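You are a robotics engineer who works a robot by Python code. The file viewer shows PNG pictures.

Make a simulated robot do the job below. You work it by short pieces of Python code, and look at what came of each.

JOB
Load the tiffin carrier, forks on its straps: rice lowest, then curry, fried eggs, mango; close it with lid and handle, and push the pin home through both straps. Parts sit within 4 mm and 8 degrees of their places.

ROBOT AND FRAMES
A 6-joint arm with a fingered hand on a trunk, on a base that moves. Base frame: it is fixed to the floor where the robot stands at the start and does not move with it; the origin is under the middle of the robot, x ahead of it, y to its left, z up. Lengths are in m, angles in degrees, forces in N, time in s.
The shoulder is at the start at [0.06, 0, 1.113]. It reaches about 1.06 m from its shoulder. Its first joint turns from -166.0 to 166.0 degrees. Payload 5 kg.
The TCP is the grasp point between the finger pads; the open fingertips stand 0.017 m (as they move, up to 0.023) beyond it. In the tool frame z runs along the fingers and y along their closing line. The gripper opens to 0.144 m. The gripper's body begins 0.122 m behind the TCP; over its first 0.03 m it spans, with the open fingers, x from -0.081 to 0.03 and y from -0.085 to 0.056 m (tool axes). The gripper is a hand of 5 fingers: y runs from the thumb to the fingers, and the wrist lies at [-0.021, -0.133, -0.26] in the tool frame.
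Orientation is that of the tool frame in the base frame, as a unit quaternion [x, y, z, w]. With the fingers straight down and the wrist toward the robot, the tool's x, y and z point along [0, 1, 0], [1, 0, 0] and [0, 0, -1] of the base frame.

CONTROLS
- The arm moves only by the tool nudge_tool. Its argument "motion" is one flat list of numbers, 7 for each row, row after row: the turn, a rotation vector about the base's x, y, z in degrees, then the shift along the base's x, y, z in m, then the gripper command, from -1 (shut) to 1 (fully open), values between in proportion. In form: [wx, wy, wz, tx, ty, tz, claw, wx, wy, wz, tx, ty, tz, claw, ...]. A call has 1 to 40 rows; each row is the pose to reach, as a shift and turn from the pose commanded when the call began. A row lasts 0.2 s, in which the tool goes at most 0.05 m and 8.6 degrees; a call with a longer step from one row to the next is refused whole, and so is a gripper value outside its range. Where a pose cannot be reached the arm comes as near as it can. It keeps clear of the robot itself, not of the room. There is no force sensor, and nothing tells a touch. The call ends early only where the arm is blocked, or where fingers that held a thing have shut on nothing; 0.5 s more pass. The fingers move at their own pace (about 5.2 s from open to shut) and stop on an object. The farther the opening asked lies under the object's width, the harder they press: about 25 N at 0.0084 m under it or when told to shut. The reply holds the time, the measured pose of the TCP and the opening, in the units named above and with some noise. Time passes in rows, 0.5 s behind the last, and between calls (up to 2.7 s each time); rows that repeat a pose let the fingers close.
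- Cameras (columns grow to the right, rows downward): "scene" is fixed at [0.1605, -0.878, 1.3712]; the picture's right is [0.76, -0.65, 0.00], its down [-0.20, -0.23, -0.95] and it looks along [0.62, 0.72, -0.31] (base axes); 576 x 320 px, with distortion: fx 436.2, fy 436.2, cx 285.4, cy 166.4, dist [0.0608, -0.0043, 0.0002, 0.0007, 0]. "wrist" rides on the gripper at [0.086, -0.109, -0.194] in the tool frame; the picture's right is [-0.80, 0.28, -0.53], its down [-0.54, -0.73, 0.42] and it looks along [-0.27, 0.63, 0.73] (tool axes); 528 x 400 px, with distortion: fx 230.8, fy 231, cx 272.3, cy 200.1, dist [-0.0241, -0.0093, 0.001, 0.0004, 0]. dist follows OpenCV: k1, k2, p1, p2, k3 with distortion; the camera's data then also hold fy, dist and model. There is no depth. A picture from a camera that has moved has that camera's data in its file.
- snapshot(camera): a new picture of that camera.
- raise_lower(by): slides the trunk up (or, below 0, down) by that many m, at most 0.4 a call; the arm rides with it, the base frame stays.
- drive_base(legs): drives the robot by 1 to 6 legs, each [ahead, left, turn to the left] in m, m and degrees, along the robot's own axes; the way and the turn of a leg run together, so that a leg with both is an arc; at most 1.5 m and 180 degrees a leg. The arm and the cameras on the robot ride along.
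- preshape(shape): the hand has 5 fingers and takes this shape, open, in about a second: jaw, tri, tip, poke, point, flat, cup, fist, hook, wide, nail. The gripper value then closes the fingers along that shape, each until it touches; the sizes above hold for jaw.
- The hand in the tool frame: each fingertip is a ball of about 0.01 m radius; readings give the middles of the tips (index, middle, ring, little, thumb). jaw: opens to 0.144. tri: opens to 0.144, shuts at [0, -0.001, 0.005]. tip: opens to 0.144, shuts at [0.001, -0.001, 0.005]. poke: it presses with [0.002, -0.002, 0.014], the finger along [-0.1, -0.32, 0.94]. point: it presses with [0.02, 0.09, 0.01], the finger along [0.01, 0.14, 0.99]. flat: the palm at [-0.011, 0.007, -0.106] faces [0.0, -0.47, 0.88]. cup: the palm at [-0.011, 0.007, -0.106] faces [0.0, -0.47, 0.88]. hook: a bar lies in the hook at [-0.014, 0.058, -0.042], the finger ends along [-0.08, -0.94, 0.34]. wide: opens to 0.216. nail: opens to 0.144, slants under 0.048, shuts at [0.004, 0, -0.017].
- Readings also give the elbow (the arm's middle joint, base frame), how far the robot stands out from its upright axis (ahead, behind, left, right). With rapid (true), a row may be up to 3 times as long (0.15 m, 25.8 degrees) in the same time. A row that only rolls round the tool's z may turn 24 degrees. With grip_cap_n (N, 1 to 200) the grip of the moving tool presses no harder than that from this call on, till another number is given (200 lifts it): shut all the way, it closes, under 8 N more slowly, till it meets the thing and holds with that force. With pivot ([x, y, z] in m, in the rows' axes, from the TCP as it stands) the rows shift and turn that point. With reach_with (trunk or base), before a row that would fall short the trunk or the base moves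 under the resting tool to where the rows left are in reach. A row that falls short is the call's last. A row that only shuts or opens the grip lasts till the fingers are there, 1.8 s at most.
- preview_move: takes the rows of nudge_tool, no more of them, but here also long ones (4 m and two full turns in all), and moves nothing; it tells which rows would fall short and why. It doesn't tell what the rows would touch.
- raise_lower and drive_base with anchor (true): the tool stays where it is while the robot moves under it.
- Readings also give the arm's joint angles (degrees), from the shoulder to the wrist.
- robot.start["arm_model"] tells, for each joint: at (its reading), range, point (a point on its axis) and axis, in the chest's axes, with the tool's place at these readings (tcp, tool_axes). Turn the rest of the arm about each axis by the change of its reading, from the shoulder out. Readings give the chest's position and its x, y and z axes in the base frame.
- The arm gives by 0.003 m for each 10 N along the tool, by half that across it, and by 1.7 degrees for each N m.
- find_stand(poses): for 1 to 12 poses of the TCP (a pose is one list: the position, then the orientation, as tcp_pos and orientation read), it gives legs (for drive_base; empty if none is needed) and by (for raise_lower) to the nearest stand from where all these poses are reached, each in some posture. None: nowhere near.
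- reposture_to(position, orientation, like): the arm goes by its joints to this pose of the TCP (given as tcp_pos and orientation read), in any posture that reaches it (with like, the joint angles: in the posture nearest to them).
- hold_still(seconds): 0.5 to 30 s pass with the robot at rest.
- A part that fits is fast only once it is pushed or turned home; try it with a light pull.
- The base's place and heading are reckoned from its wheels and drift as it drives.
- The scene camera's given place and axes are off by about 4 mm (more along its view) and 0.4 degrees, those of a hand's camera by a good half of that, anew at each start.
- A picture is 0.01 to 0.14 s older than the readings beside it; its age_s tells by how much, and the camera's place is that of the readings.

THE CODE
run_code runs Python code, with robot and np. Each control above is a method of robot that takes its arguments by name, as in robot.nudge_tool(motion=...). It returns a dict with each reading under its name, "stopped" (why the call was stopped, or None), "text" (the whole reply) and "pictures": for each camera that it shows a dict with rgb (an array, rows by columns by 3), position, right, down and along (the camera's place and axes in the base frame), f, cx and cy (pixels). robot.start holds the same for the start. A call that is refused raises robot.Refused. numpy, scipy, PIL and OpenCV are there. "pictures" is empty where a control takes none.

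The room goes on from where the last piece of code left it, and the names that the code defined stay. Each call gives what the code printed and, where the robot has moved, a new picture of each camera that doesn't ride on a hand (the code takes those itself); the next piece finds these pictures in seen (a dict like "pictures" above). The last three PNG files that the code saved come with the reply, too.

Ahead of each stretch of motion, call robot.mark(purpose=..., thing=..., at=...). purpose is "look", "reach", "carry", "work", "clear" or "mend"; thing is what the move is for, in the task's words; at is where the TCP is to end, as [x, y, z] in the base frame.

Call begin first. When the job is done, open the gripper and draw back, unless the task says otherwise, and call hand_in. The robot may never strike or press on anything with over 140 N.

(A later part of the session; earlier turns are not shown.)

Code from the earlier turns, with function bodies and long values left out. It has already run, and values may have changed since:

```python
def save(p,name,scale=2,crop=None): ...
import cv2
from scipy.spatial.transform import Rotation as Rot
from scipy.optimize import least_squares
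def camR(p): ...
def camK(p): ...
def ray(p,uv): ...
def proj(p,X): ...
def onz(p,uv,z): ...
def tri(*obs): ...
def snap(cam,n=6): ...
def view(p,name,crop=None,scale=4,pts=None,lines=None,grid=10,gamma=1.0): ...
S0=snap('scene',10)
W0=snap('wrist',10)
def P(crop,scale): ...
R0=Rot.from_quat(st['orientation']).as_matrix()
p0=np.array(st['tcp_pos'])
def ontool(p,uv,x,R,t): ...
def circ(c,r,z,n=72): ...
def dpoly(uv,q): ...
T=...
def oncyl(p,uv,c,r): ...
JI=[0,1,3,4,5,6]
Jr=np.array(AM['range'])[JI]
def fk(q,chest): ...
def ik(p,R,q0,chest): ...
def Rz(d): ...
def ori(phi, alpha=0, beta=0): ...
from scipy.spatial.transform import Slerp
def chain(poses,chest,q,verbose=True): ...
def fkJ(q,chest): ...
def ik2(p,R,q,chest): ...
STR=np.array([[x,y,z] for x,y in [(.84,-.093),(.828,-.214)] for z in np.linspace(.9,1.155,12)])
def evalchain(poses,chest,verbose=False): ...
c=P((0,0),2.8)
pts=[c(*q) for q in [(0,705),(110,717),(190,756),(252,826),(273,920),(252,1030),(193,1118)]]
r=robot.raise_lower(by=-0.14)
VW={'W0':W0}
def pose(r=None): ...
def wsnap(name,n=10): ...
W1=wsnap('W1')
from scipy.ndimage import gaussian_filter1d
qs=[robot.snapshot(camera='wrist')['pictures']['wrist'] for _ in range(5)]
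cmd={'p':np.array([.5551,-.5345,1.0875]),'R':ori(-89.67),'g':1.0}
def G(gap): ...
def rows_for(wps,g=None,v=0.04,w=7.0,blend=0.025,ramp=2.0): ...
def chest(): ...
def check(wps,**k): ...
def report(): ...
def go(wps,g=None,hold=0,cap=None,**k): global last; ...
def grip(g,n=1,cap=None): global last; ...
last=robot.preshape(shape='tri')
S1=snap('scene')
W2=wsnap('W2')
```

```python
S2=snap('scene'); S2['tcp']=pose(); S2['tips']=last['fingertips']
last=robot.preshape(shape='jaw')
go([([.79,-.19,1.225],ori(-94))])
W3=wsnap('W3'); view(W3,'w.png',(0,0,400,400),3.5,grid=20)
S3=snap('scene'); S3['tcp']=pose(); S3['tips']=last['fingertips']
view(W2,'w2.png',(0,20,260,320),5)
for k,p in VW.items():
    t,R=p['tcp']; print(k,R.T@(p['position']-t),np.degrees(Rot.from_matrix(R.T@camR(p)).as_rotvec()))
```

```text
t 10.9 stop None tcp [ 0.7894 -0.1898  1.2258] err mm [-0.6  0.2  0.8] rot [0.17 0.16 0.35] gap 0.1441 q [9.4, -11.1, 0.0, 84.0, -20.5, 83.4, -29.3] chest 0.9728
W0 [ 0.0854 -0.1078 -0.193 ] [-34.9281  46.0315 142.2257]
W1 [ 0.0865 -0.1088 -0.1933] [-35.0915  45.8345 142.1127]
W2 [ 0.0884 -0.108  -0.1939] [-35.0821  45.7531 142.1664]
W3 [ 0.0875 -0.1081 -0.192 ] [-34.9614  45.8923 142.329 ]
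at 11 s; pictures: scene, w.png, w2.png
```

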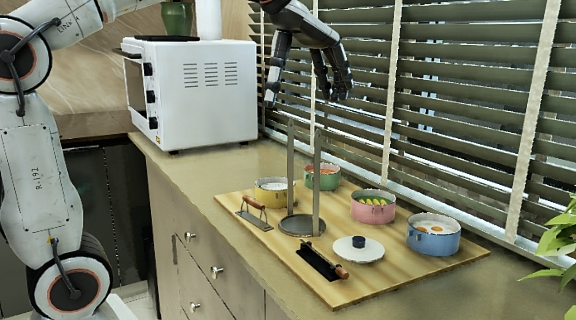

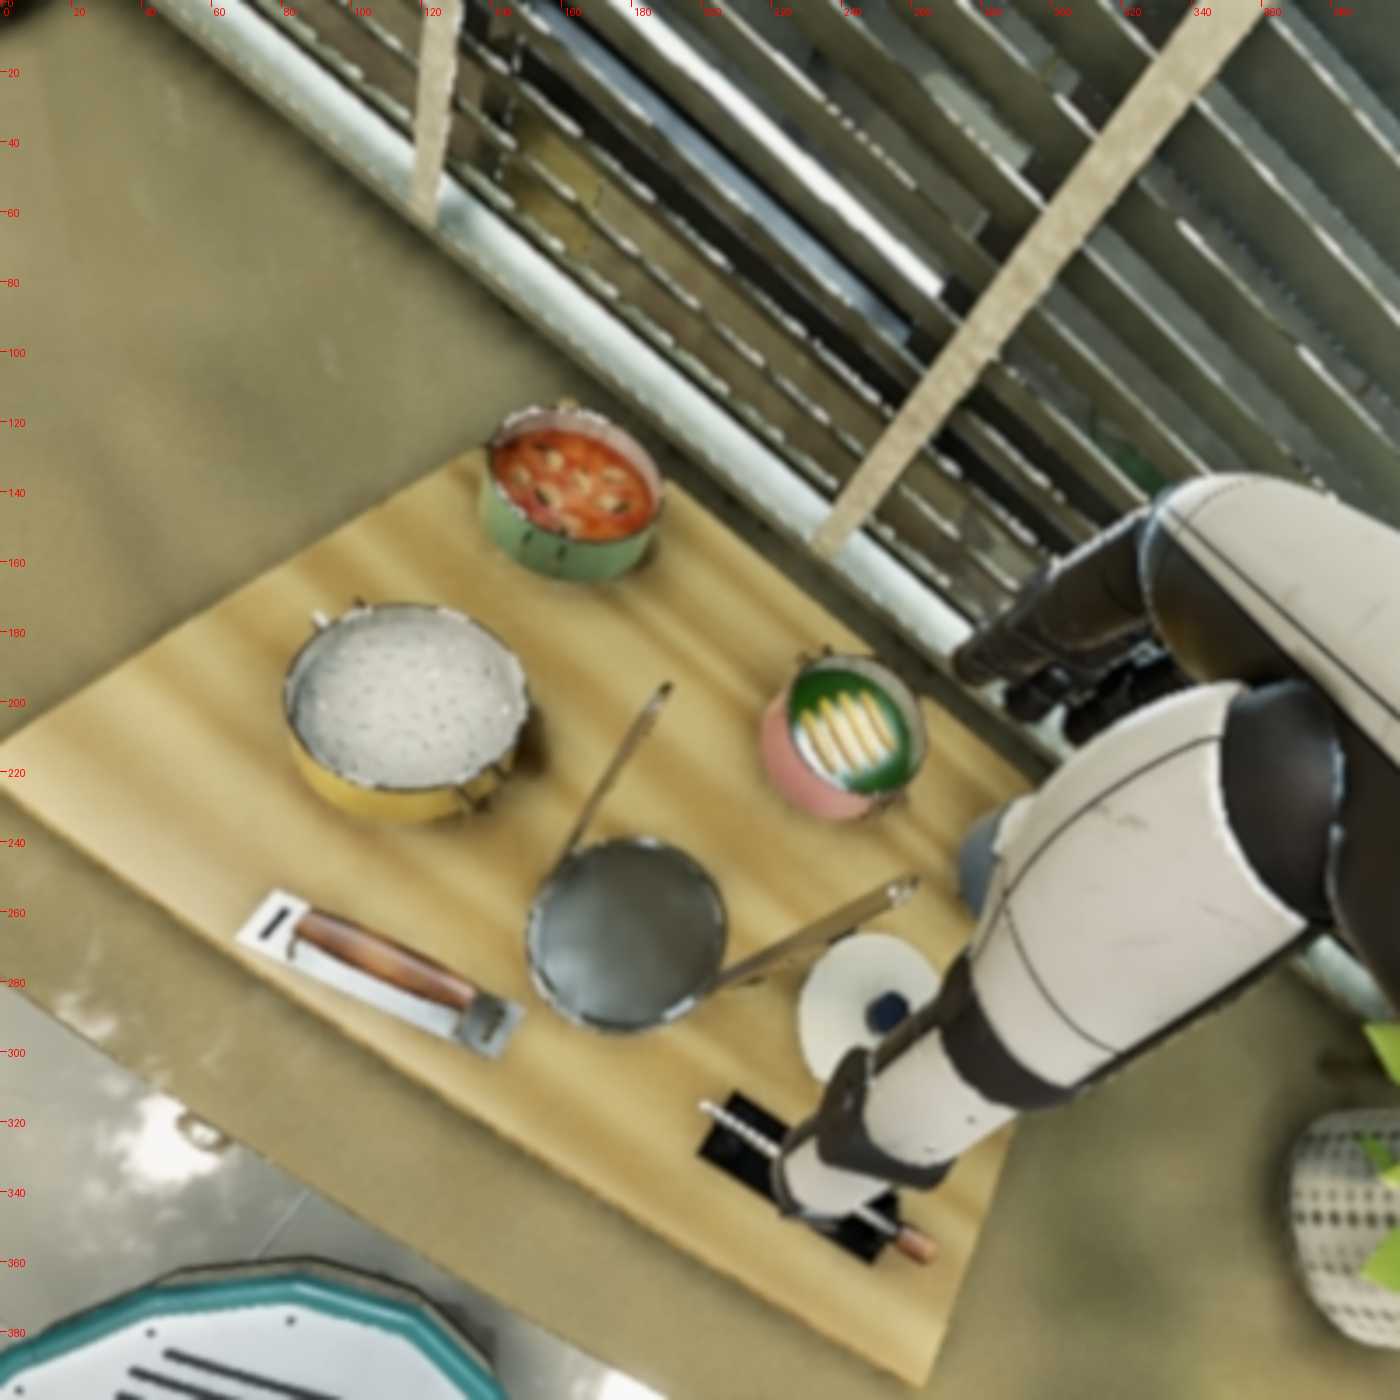

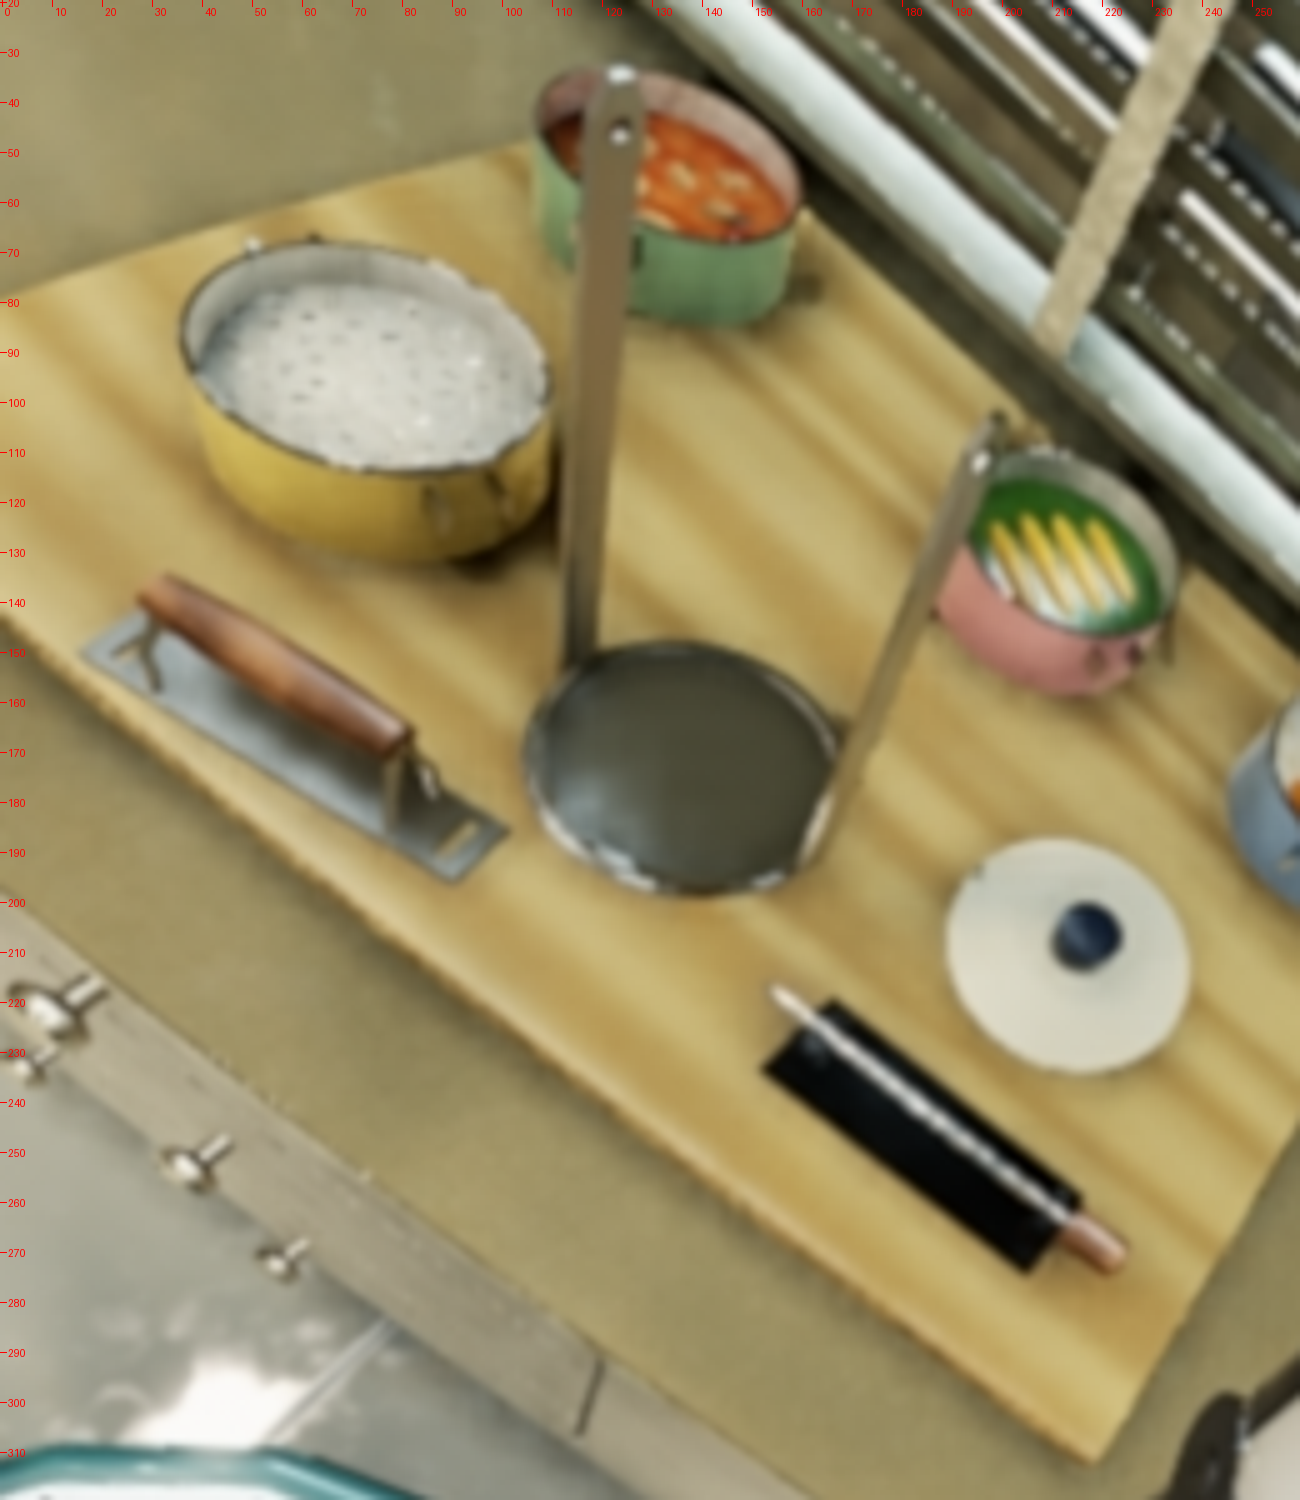

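```python
wp=[([.875,.03,1.215],ori(-95)),([.893,.028,1.04],ori(-95))]
check(wp); go(wp)
W4=wsnap('W4'); view(W4,'w.png',(60,60,400,400),4,grid=20)
S4=snap('scene'); S4['tcp']=pose(); S4['tips']=last['fingertips']
view(W3,'w2.png',(60,160,300,400),6); view(W1,'w1.png',(0,0,290,210),5)
```

```text
rows 13 err,dq [0.1834 6.3342] j5,lim,arm,cam [57.2177 53.1399  0.1454  0.2351] q [-20.   5.  94. -35.  57.  19.]
t 14.1 stop None tcp [0.893  0.026  1.0393] err mm [-0.  -2.  -0.7] rot [-0.08  0.08  0.22] gap 0.1441 q [-19.7, 4.5, 0.0, 94.2, -34.8, 56.8, 18.5] chest 0.9743
at 14 s; pictures: scene, w.png, w2.png, w1.png
```

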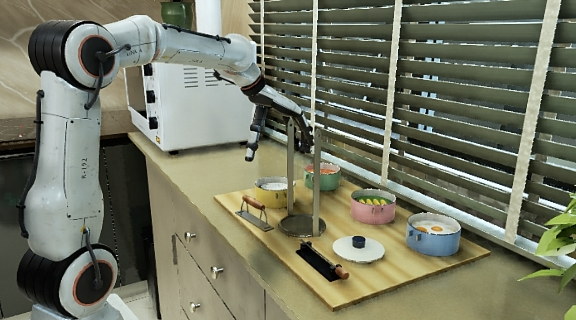

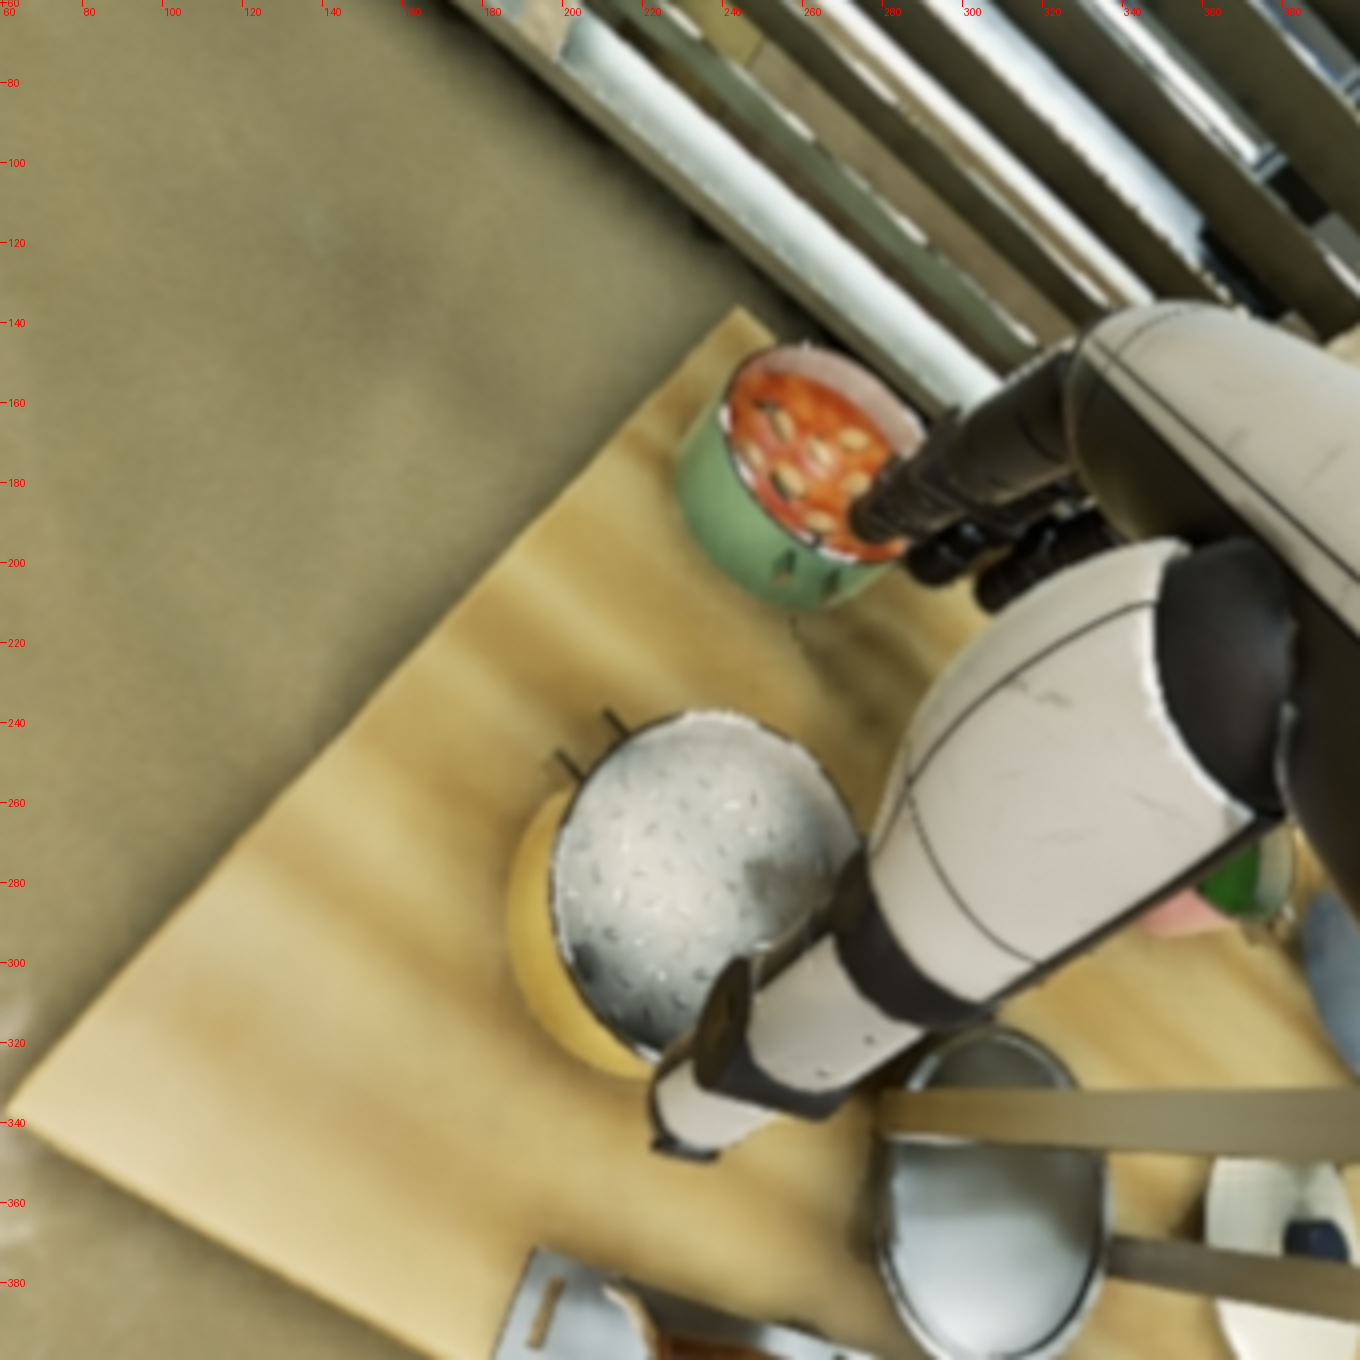

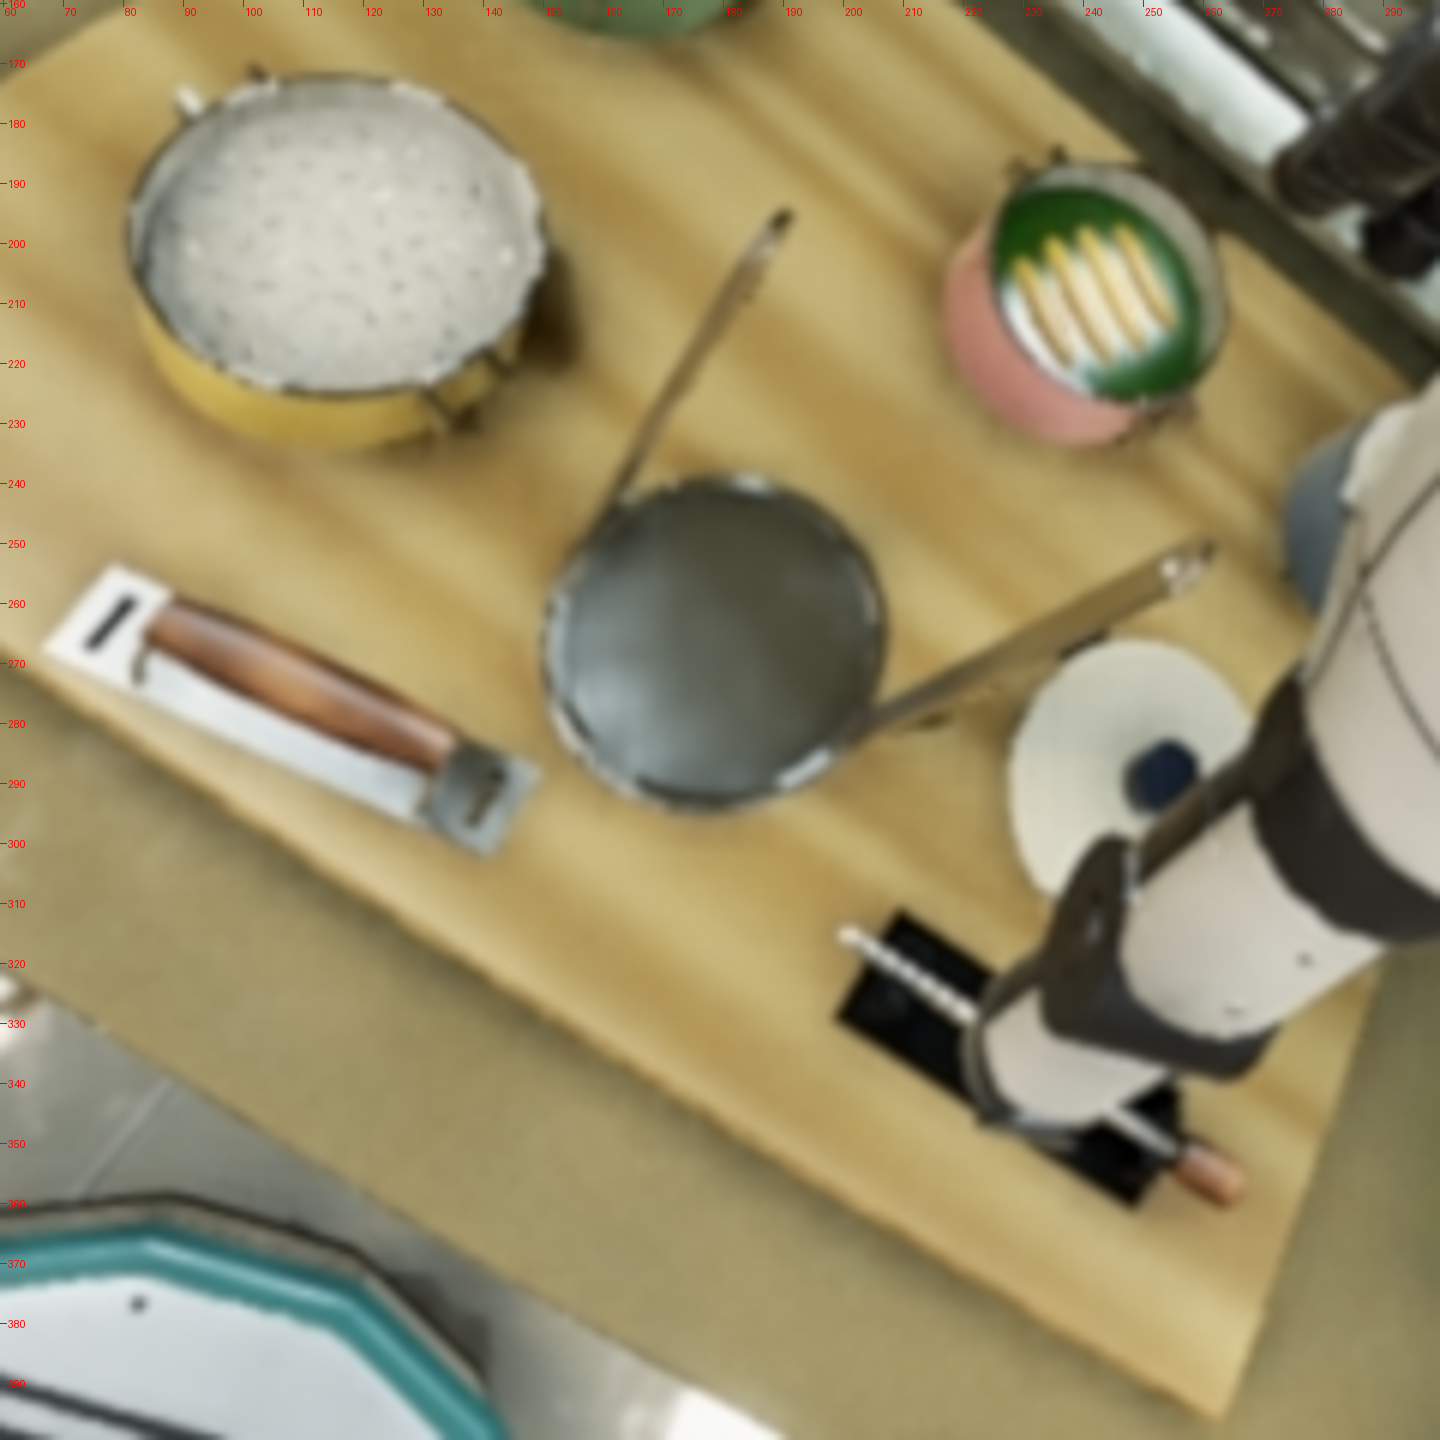

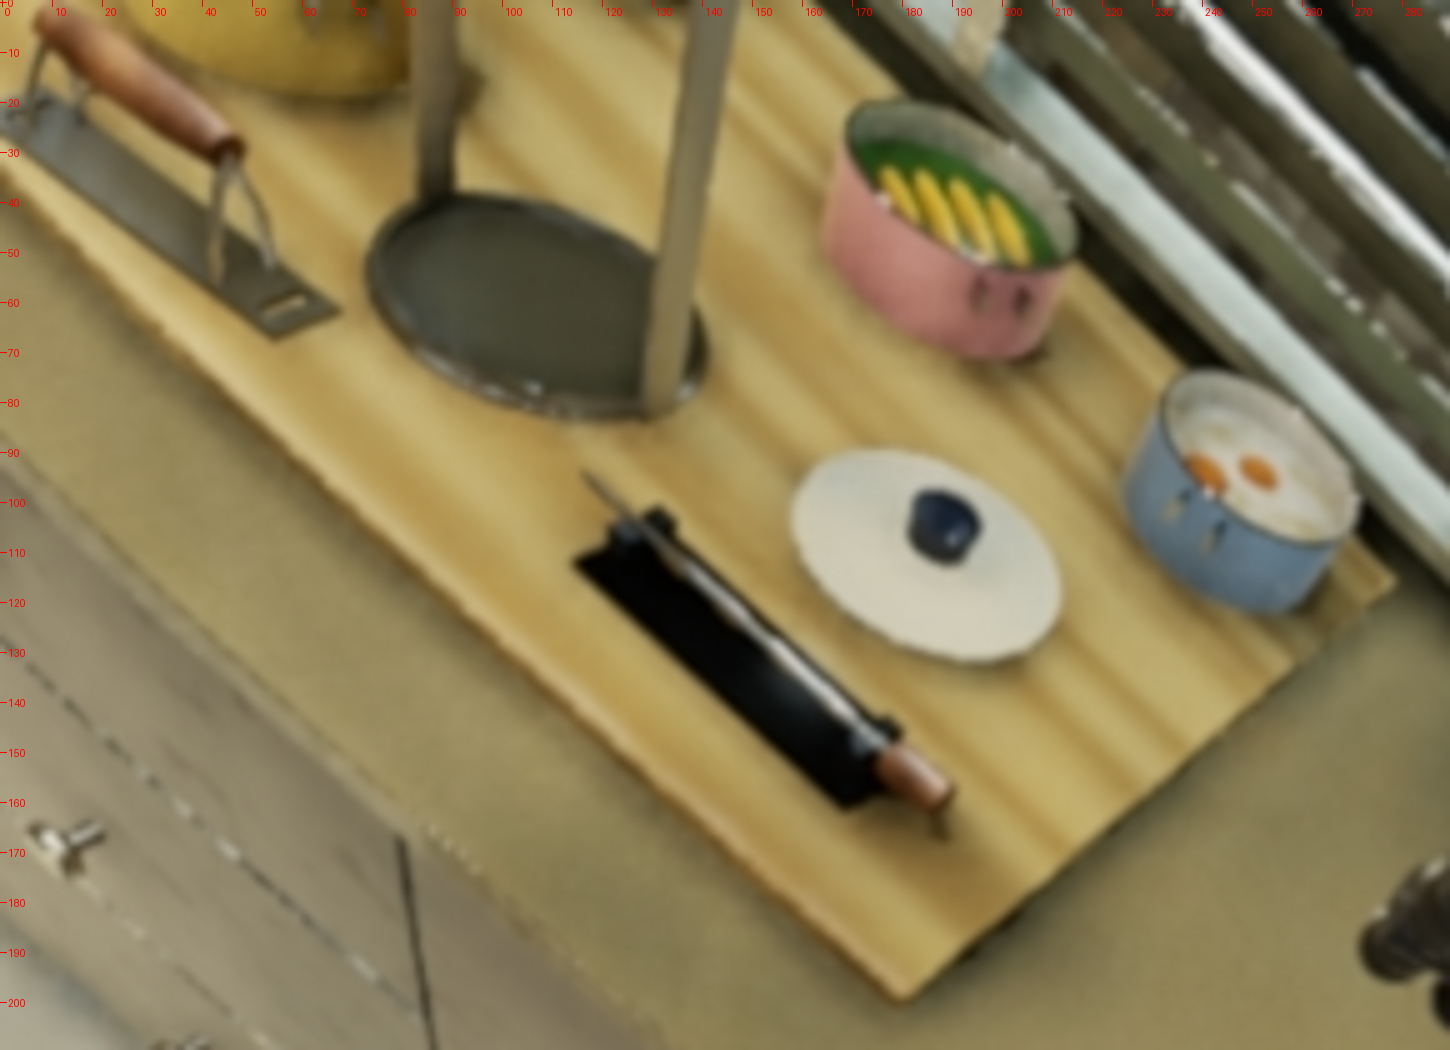

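```python
VW['S0']=S0
sa=P((205,110),9); sb=P((285,175),7); w1=P((0,0),5); w2=P((0,20),5); w3=P((60,160),6); w4=P((60,60),4)
OB={
'bFL':{'S0':sa(76,783),'W4':w4(1,1108)},
'bFR':{'S0':sb(337,930),'W1':w1(903,995),'W2':w2(1094,1458),'W3':w3(1219,1420)},
'bBR':{'S0':sb(1440,535),'W1':w1(1396,581)},
'st1':{'S0':sb(76,538),'W1':w1(570,563),'W2':w2(760,1069),'W3':w3(833,1018)},
'st2':{'S0':sb(318,746),'W1':w1(846,809),'W2':w2(1029,1275),'W3':w3(1135,1211)},
'st3':{'W2':w2(835,996),'W3':w3(900,906)},
'h1':{'S0':sa(272,921),'W2':w2(77,652),'W3':w3(42,648)},
'h2':{'S0':sa(541,1093),'W1':w1(274,340),'W2':w2(453,884),'W3':w3(489,858)},
'h3':{'S0':sa(621,1063),'W1':w1(343,311),'W2':w2(511,831),'W3':w3(541,773)},
'h4':{'W3':w3(117,564),'W4':w4(537,1246)},
'slotL':{'S0':sa(324,915),'W3':w3(111,623),'W4':w4(547,1312)},
'slotR':{'S0':sa(558,1061),'W1':w1(284,304),'W2':w2(457,838),'W3':w3(486,797)},
'holeL':{'S0':sa(773,135),'W2':w2(621,130)},
'holeR':{'S0':sa(1019,228),'W2':w2(981,456),'W3':w3(1176,570)},
'topL':{'S0':sa(773,80),'W2':w2(621,73),'W3':w3(783,219)},
'topR':{'S0':sa(1018,167),'W2':w2(998,417),'W3':w3(1208,553)},
'knob':{'S0':sb(518,446),'W1':w1(947,517),'W2':w2(1090,933),'W3':w3(1168,773)},
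'pintip':{'S0':sb(106,451),'W1':w1(583,471),'W2':w2(771,987),'W3':w3(839,931)},
'pinend':{'S0':sb(427,707),'W1':w1(942,798),'W2':w2(1119,1261),'W3':w3(1236,1190)},
'pinneck':{'W1':w1(889,757),'W2':w2(1068,1222),'W3':w3(1182,1159)},
'gripL':{'S0':sa(355,783),'W2':w2(153,589),'W3':w3(160,616)},
'gripR':{'S0':sa(521,877),'W1':w1(229,152),'W2':w2(401,744),'W3':w3(449,752)},
}
CO={'rice':{'S0':T['rice']['rim'],'W2':[w2(*q) for q in [(183,335),(205,283),(270,249),(340,243),(420,260),(500,303),(549,380),(525,437),(460,466),(400,471),(300,453),(215,398)]],
 'W3':[w3(*q) for q in [(129,230),(155,155),(340,75),(470,120),(545,240),(480,350),(400,388),(330,396),(220,370),(160,315)]],
 'W4':[w4(*q) for q in [(552,890),(560,830),(590,772),(640,730),(710,712),(760,721),(825,770),(855,830),(570,970),(620,1035)]]},
 'mango':{'S0':T['mango']['rim'],'W1':[w1(*q) for q in [(846,135),(865,104),(910,100),(970,120),(1040,170),(1078,230),(1050,264),(1000,264),(930,237),(870,185)]],
 'W2':[w2(*q) for q in [(1110,470),(1160,520),(1178,575),(1160,620),(1110,633),(1050,620),(1000,585),(972,535)]],
 'W3':[w3(*q) for q in [(992,240),(1010,192),(1090,162),(1160,183),(1210,240),(1226,310),(1200,375),(1130,401),(1060,376),(1010,315)]]},
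 'eggs':{'S0':T['eggs']['rim'],'W1':[w1(*q) for q in [(1161,410),(1180,377),(1220,370),(1280,398),(1340,455),(1360,505),(1335,542),(1290,541),(1240,515),(1180,455)]]},
 'curry':{'S0':T['curry']['rim'],'W2':[w2(*q) for q in [(536,115),(560,75),(700,90),(770,140),(800,195),(775,233),(720,239),(660,226),(560,160)]],'W4':[w4(*q) for q in [(722,415),(738,367),(800,343),(860,363),(915,410),(870,562),(810,544),(750,487)]]},
}
def fproj(p,X):
    Xc=(np.atleast_2d(X)-p['position'])@p['R']; x=Xc[:,0]/Xc[:,2]; y=Xc[:,1]/Xc[:,2]; k1,k2,p1,p2,_=p['dist']; r2=x*x+y*y; s=1+k1*r2+k2*r2*r2
    return np.c_[p['f']*(x*s+2*p1*x*y+p2*(r2+2*x*x))+p['cx'],p['fy']*(y*s+p1*(r2+2*y*y)+2*p2*x*y)+p['cy']]
def adj(p,d):
    q=dict(p); R=camR(p); q['position']=p['position']+R@(d[:3]/1000); R=R@cv2.Rodrigues(np.radians(d[3:]))[0]
    q['right'],q['down'],q['along']=R.T; q['R']=R; return q
def dpolys(uv,Q):
    Q=np.array(Q); A=uv[:-1][None];d=(uv[1:]-uv[:-1])[None];t=np.clip(((Q[:,None]-A)*d).sum(2)/(d*d).sum(2),0,1);e=Q[:,None]-(A+d*t[...,None]);D=np.linalg.norm(e,axis=2);i=D.argmin(1);k=np.arange(len(Q))
    return D[k,i]*np.sign(d[0,i,0]*e[k,i,1]-d[0,i,1]*e[k,i,0])
CAL={'W':np.zeros(6),'S':np.zeros(6)}
def BA(sv=(.3,.05),verbose=True):
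    views=sorted({v for o in list(OB.values())+list(CO.values()) for v in o}); wv=[v for v in views if v[0]=='W']
    pn=list(OB); cn=list(CO)
    X0=[tri(*[(VW[v],u) for v,u in OB[k].items()])[0]*1000 for k in pn]
    C0=[np.r_[tri(*[(VW[v],np.mean(u,0)) for v,u in CO[k].items()])[0]*1000,57] for k in cn]
    x0=np.r_[np.zeros(12+6*len(wv)),np.ravel(X0),np.ravel(C0)]; i1=12+6*len(wv); i2=i1+3*len(pn)
    def cams(x): return {v:adj(VW[v],x[6:12] if v[0]=='S' else x[:6]+x[12+6*wv.index(v):18+6*wv.index(v)]) for v in views}
    def f(x):
        cs=cams(x); X=x[i1:i2].reshape(-1,3)/1000; Cc=x[i2:].reshape(-1,4)/1000
        r=[x[:6]/[2.5,2.5,3,.25,.25,.25],x[6:12]/[6,6,8,.5,.5,.5],(x[12:i1].reshape(-1,6)/np.repeat(sv,3)).ravel()]
        for v in views:
            idx=[i for i,k in enumerate(pn) if v in OB[k]]
            if idx: r.append((fproj(cs[v],X[idx])-np.array([OB[pn[i]][v] for i in idx])).ravel()/.35)
        for k,c in zip(cn,Cc):
            for v,u in CO[k].items(): r.append(dpolys(fproj(cs[v],circ(c,c[3],c[2])),u)/.4)
        return np.concatenate(r)
    r=least_squares(f,x0,loss='soft_l1',f_scale=2,max_nfev=30); x=r.x
    sd=np.sqrt(np.diag(np.linalg.inv(r.jac.T@r.jac)))
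    CAL['W'],CAL['S']=x[:6],x[6:12]; cs=cams(x)
    PT=dict(zip(pn,x[i1:i2].reshape(-1,3)/1000)); PT.update(zip(cn,x[i2:].reshape(-1,4)/1000))
    print('rms',np.sqrt(np.mean(r.fun**2)),'W',x[:6].round(2),sd[:6].round(2),'S',x[6:12].round(2))
    if verbose:
        for i,v in enumerate(wv): print(v,x[12+6*i:18+6*i].round(2))
        for k in pn: print(k,PT[k],{v:round(float(np.linalg.norm(fproj(cs[v],PT[k])[0]-u)),1) for v,u in OB[k].items()})
        for k in cn: print(k,PT[k])
    return PT,cs
PT,cs=BA()
```

```text
rms 0.6795217712059543 W [ 0.61  0.43 -0.46  0.03 -0.01 -0.12] [2.37 2.38 2.76 0.1  0.11 0.07] S [ 0.04  0.2  10.86 -0.23 -0.08 -0.32]
W1 [ 0.03  0.01  0.04 -0.02  0.01  0.01]
W2 [-0.18 -0.09 -0.13  0.02 -0.02  0.  ]
W3 [ 0.27  0.04 -0.03  0.01  0.03 -0.02]
W4 [-0.1   0.04  0.1  -0.01 -0.02 -0.  ]
bFL [0.7716 0.1612 0.8919] {'S0': 0.2, 'W4': 0.1}
bFR [ 0.6588 -0.4242  0.8931] {'S0': 0.1, 'W1': 0.3, 'W2': 0.3, 'W3': 0.4}
bBR [ 1.0638 -0.5063  0.8973] {'S0': 0.1, 'W1': 0.2}
st1 [ 0.7332 -0.2422  0.8987] {'S0': 0.1, 'W1': 0.2, 'W2': 0.1, 'W3': 0.1}
st2 [ 0.7089 -0.3692  0.8985] {'S0': 0.2, 'W1': 0.2, 'W2': 0.1, 'W3': 0.1}
st3 [ 0.772  -0.25    0.8999] {'W2': 0.1, 'W3': 0.2}
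h1 [0.7496 0.0173 0.899 ] {'S0': 0.4, 'W2': 0.2, 'W3': 0.0}
h2 [ 0.7419 -0.1207  0.8982] {'S0': 0.4, 'W1': 0.2, 'W2': 0.2, 'W3': 0.0}
h3 [ 0.7692 -0.1223  0.8991] {'S0': 0.1, 'W1': 0.2, 'W2': 0.1, 'W3': 0.1}
h4 [0.7768 0.015  0.9007] {'W3': 0.4, 'W4': 0.3}
slotL [0.7621 0.006  0.9013] {'S0': 0.2, 'W3': 0.1, 'W4': 0.1}
slotR [ 0.7568 -0.1109  0.8994] {'S0': 0.2, 'W1': 0.2, 'W2': 0.1, 'W3': 0.1}
holeL [ 0.8408 -0.0997  1.1405] {'S0': 0.3, 'W2': 0.1}
holeR [ 0.8191 -0.2133  1.1392] {'S0': 0.4, 'W2': 0.1, 'W3': 0.4}
topL [ 0.8416 -0.0981  1.1545] {'S0': 0.1, 'W2': 0.0, 'W3': 0.1}
topR [ 0.819  -0.2134  1.1538] {'S0': 0.5, 'W2': 0.3, 'W3': 0.3}
knob [ 0.843  -0.324   0.9249] {'S0': 0.8, 'W1': 0.4, 'W2': 0.5, 'W3': 0.5}
pintip [ 0.756  -0.229   0.9168] {'S0': 0.5, 'W1': 0.6, 'W2': 0.6, 'W3': 0.4}
pinend [ 0.7231 -0.3954  0.9179] {'S0': 0.3, 'W1': 0.3, 'W2': 0.1, 'W3': 0.2}
pinneck [ 0.7269 -0.3713  0.9173] {'W1': 0.3, 'W2': 0.7, 'W3': 0.4}
gripL [ 0.7611 -0.0115  0.9485] {'S0': 0.2, 'W2': 0.6, 'W3': 0.5}
gripR [ 0.7574 -0.0946  0.9472] {'S0': 0.2, 'W1': 0.1, 'W2': 0.2, 'W3': 0.3}
rice [0.8827 0.0123 0.9509 0.0553]
mango [ 1.0132 -0.2248  0.9507  0.0551]
eggs [ 0.9875 -0.4105  0.9527  0.0557]
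curry [1.075  0.0217 0.9516 0.0556]
at 14 s; pictures: none, as the robot has not moved
```

```python
def az(v): return np.degrees(np.arctan2(v[1],v[0]))
def fork(p,uvs,c,z=.941):
    X=[onz(p,u,z) for u in uvs]; return [(round(az(x-c[:3]),1),round(np.hypot(*(x-c[:3])[:2]),4)) for x in X]
print(fork(cs['W4'],[w4(556,752),w4(606,711)],PT['rice'],.938))
print(fork(cs['W3'],[w3(180,92),w3(252,67),w3(455,428),w3(512,378)],PT['rice'],.938))
print(fork(cs['W3'],[w3(1016,163),w3(1057,149)],PT['mango'],.942))
ZB=.897
for k,v,pts in [('eggs','S0',[sb(893,402),sb(950,432)]),('eggs','W1',[w1(1185,497),w1(1219,530)]),('mango','S0',[sb(620,243),sb(680,243)]),('rice','S0',[sa(643,768)]),('curry','W4',[w4(790,562),w4(835,580)])]: print(k,[oncyl(cs[v],q,PT[k],.055) for q in pts])
STR=np.array([[*PT[k][:2],z] for k in ('topL','topR') for z in np.linspace(.9,1.155,12)])
view(cs['W4'],'w.png',(170,220,300,350),10,lines=[circ(PT['rice'],.0553,.951),circ(PT['rice'],.0553,.897)])
view(cs['S0'],'s1.png',(330,175,470,275),10,lines=[circ(PT[k],.0553,z) for k in ('mango','eggs') for z in (.951,.897)])
```

```text
[(np.float64(73.1), np.float64(0.0666)), (np.float64(53.9), np.float64(0.0671))]
[(np.float64(73.2), np.float64(0.0705)), (np.float64(55.4), np.float64(0.0698)), (np.float64(-123.2), np.float64(0.0694)), (np.float64(-103.6), np.float64(0.0656))]
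[(np.float64(61.1), np.float64(0.0642)), (np.float64(41.2), np.float64(0.065))]
eggs [(np.float64(162.8), np.float64(0.0431)), (np.float64(-174.5), np.float64(0.0421))]
eggs [(np.float64(161.4), np.float64(0.0435)), (np.float64(-176.1), np.float64(0.0427))]
mango [(np.float64(-140.3), np.float64(0.0409)), (np.float64(-118.3), np.float64(0.0409))]
rice [(np.float64(-126.2), np.float64(0.0393))]
curry [(np.float64(-177.8), np.float64(0.0365)), (np.float64(-152.4), np.float64(0.0333))]
at 14 s; pictures: w.png, s1.png
```

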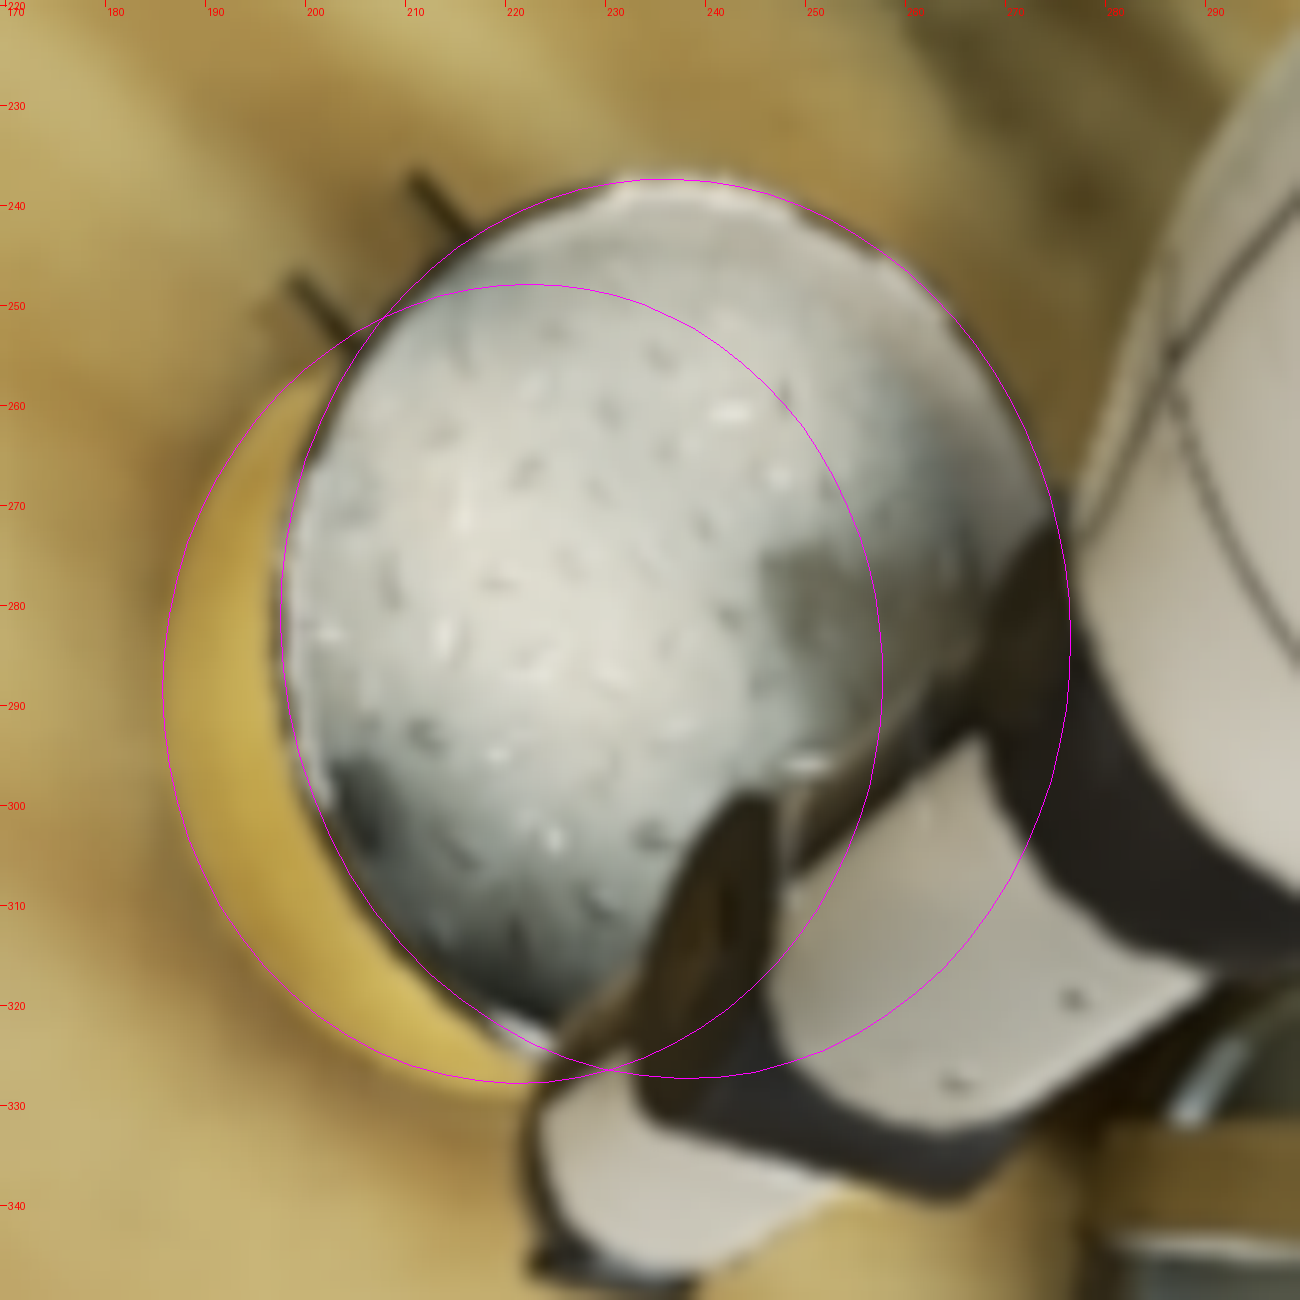

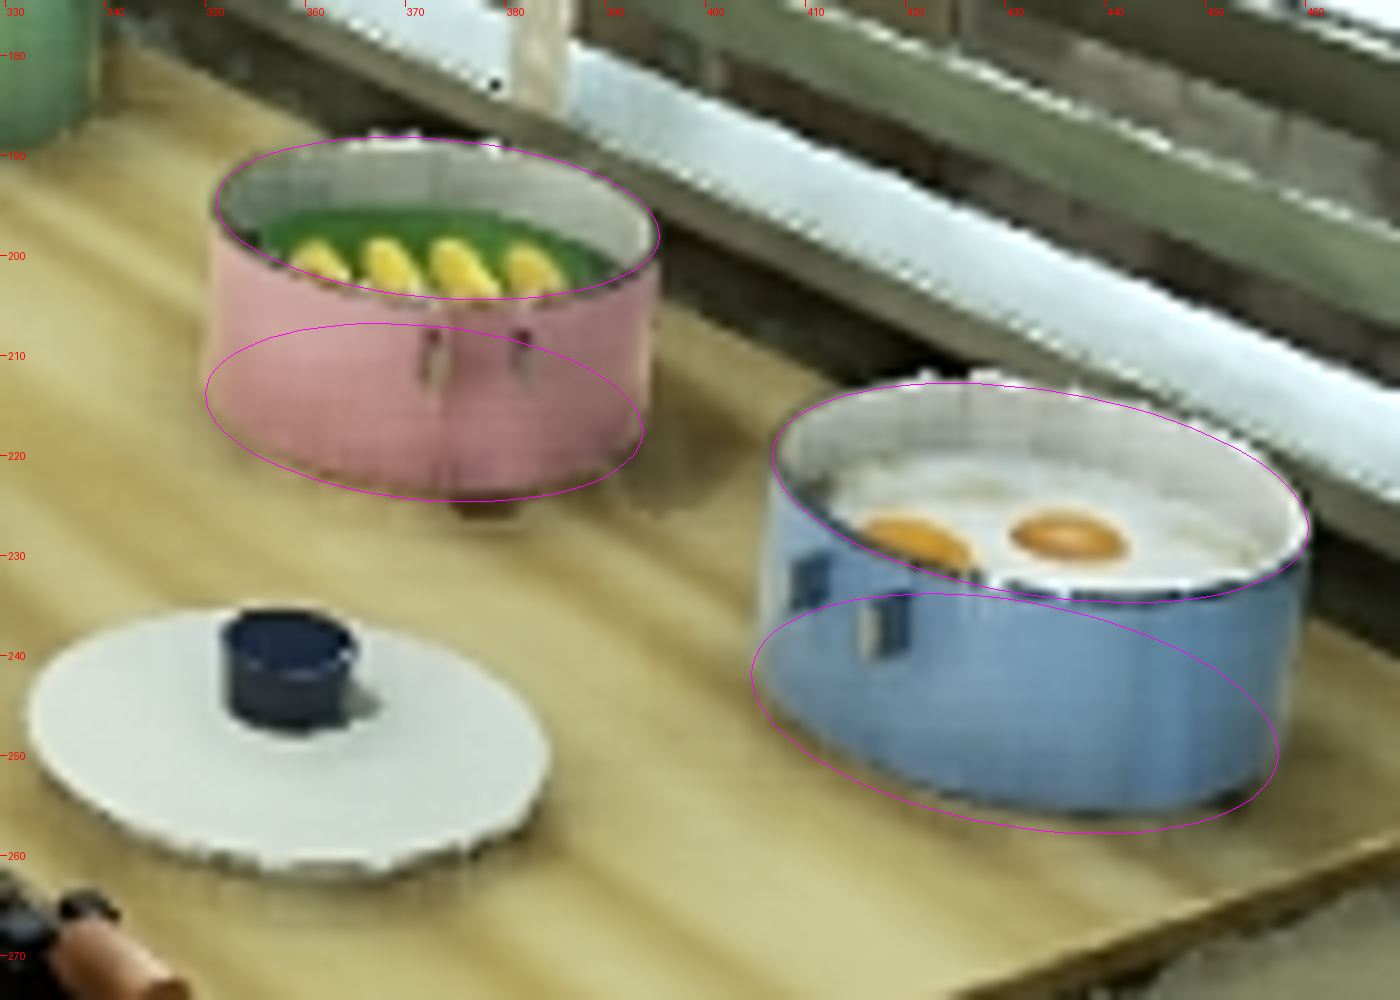

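```python
R=ori(-95); pg=np.array([.8825,.0125,.941])+R@[.002,0,0]
robot.mark(purpose='reach',thing='rice tin',at=pg.tolist())
go([(pg+[0,0,.05],R),(pg,R)],g=G(.138),v=.025,blend=.012)
W5=wsnap('W5')
grip(G(.102),1,cap=15)
W6=wsnap('W6')
def cw(p): return adj(p,CAL['W'])
def csn(p): return adj(p,CAL['S'])
view(cw(W5),'w1.png',(170,150,380,370),5,lines=[circ(PT['rice'],.0553,.951)]);view(cw(W6),'w.png',(170,150,380,370),5,lines=[circ(PT['rice'],.0553,.951)])
S5=snap('scene'); S5['tcp']=pose(); S5['tips']=last['fingertips']; p,R=pose()
view(csn(S5),'s1.png',(220,110,340,230),9,pts=np.array(last['fingertips'])@R.T+p)
```

```text
t 15.9 stop None tcp [0.8835 0.0163 0.9404] err mm [ 0.8  1.8 -0.6] rot [-0.08  0.08  0.22] gap 0.135 q [-18.8, 5.2, 0.0, 107.3, -35.5, 41.2, 29.6] chest 0.9743
t 17.8 stop None tcp [0.8837 0.0163 0.9406] err mm [ 1.   1.8 -0.4] rot [-0.08 -0.08  0.22] gap 0.1096 q [-18.8, 5.2, 0.0, 107.4, -35.6, 41.1, 29.7] chest 0.9743
[[0.0093, 0.0646, 0.0058], [-0.0163, 0.0657, 0.0062], [-0.0395, 0.0597, -0.0001], [-0.0596, 0.0636, -0.018], [0.0007, -0.0609, 0.0048]]
at 18 s; pictures: scene, w1.png, w.png, s1.png
```

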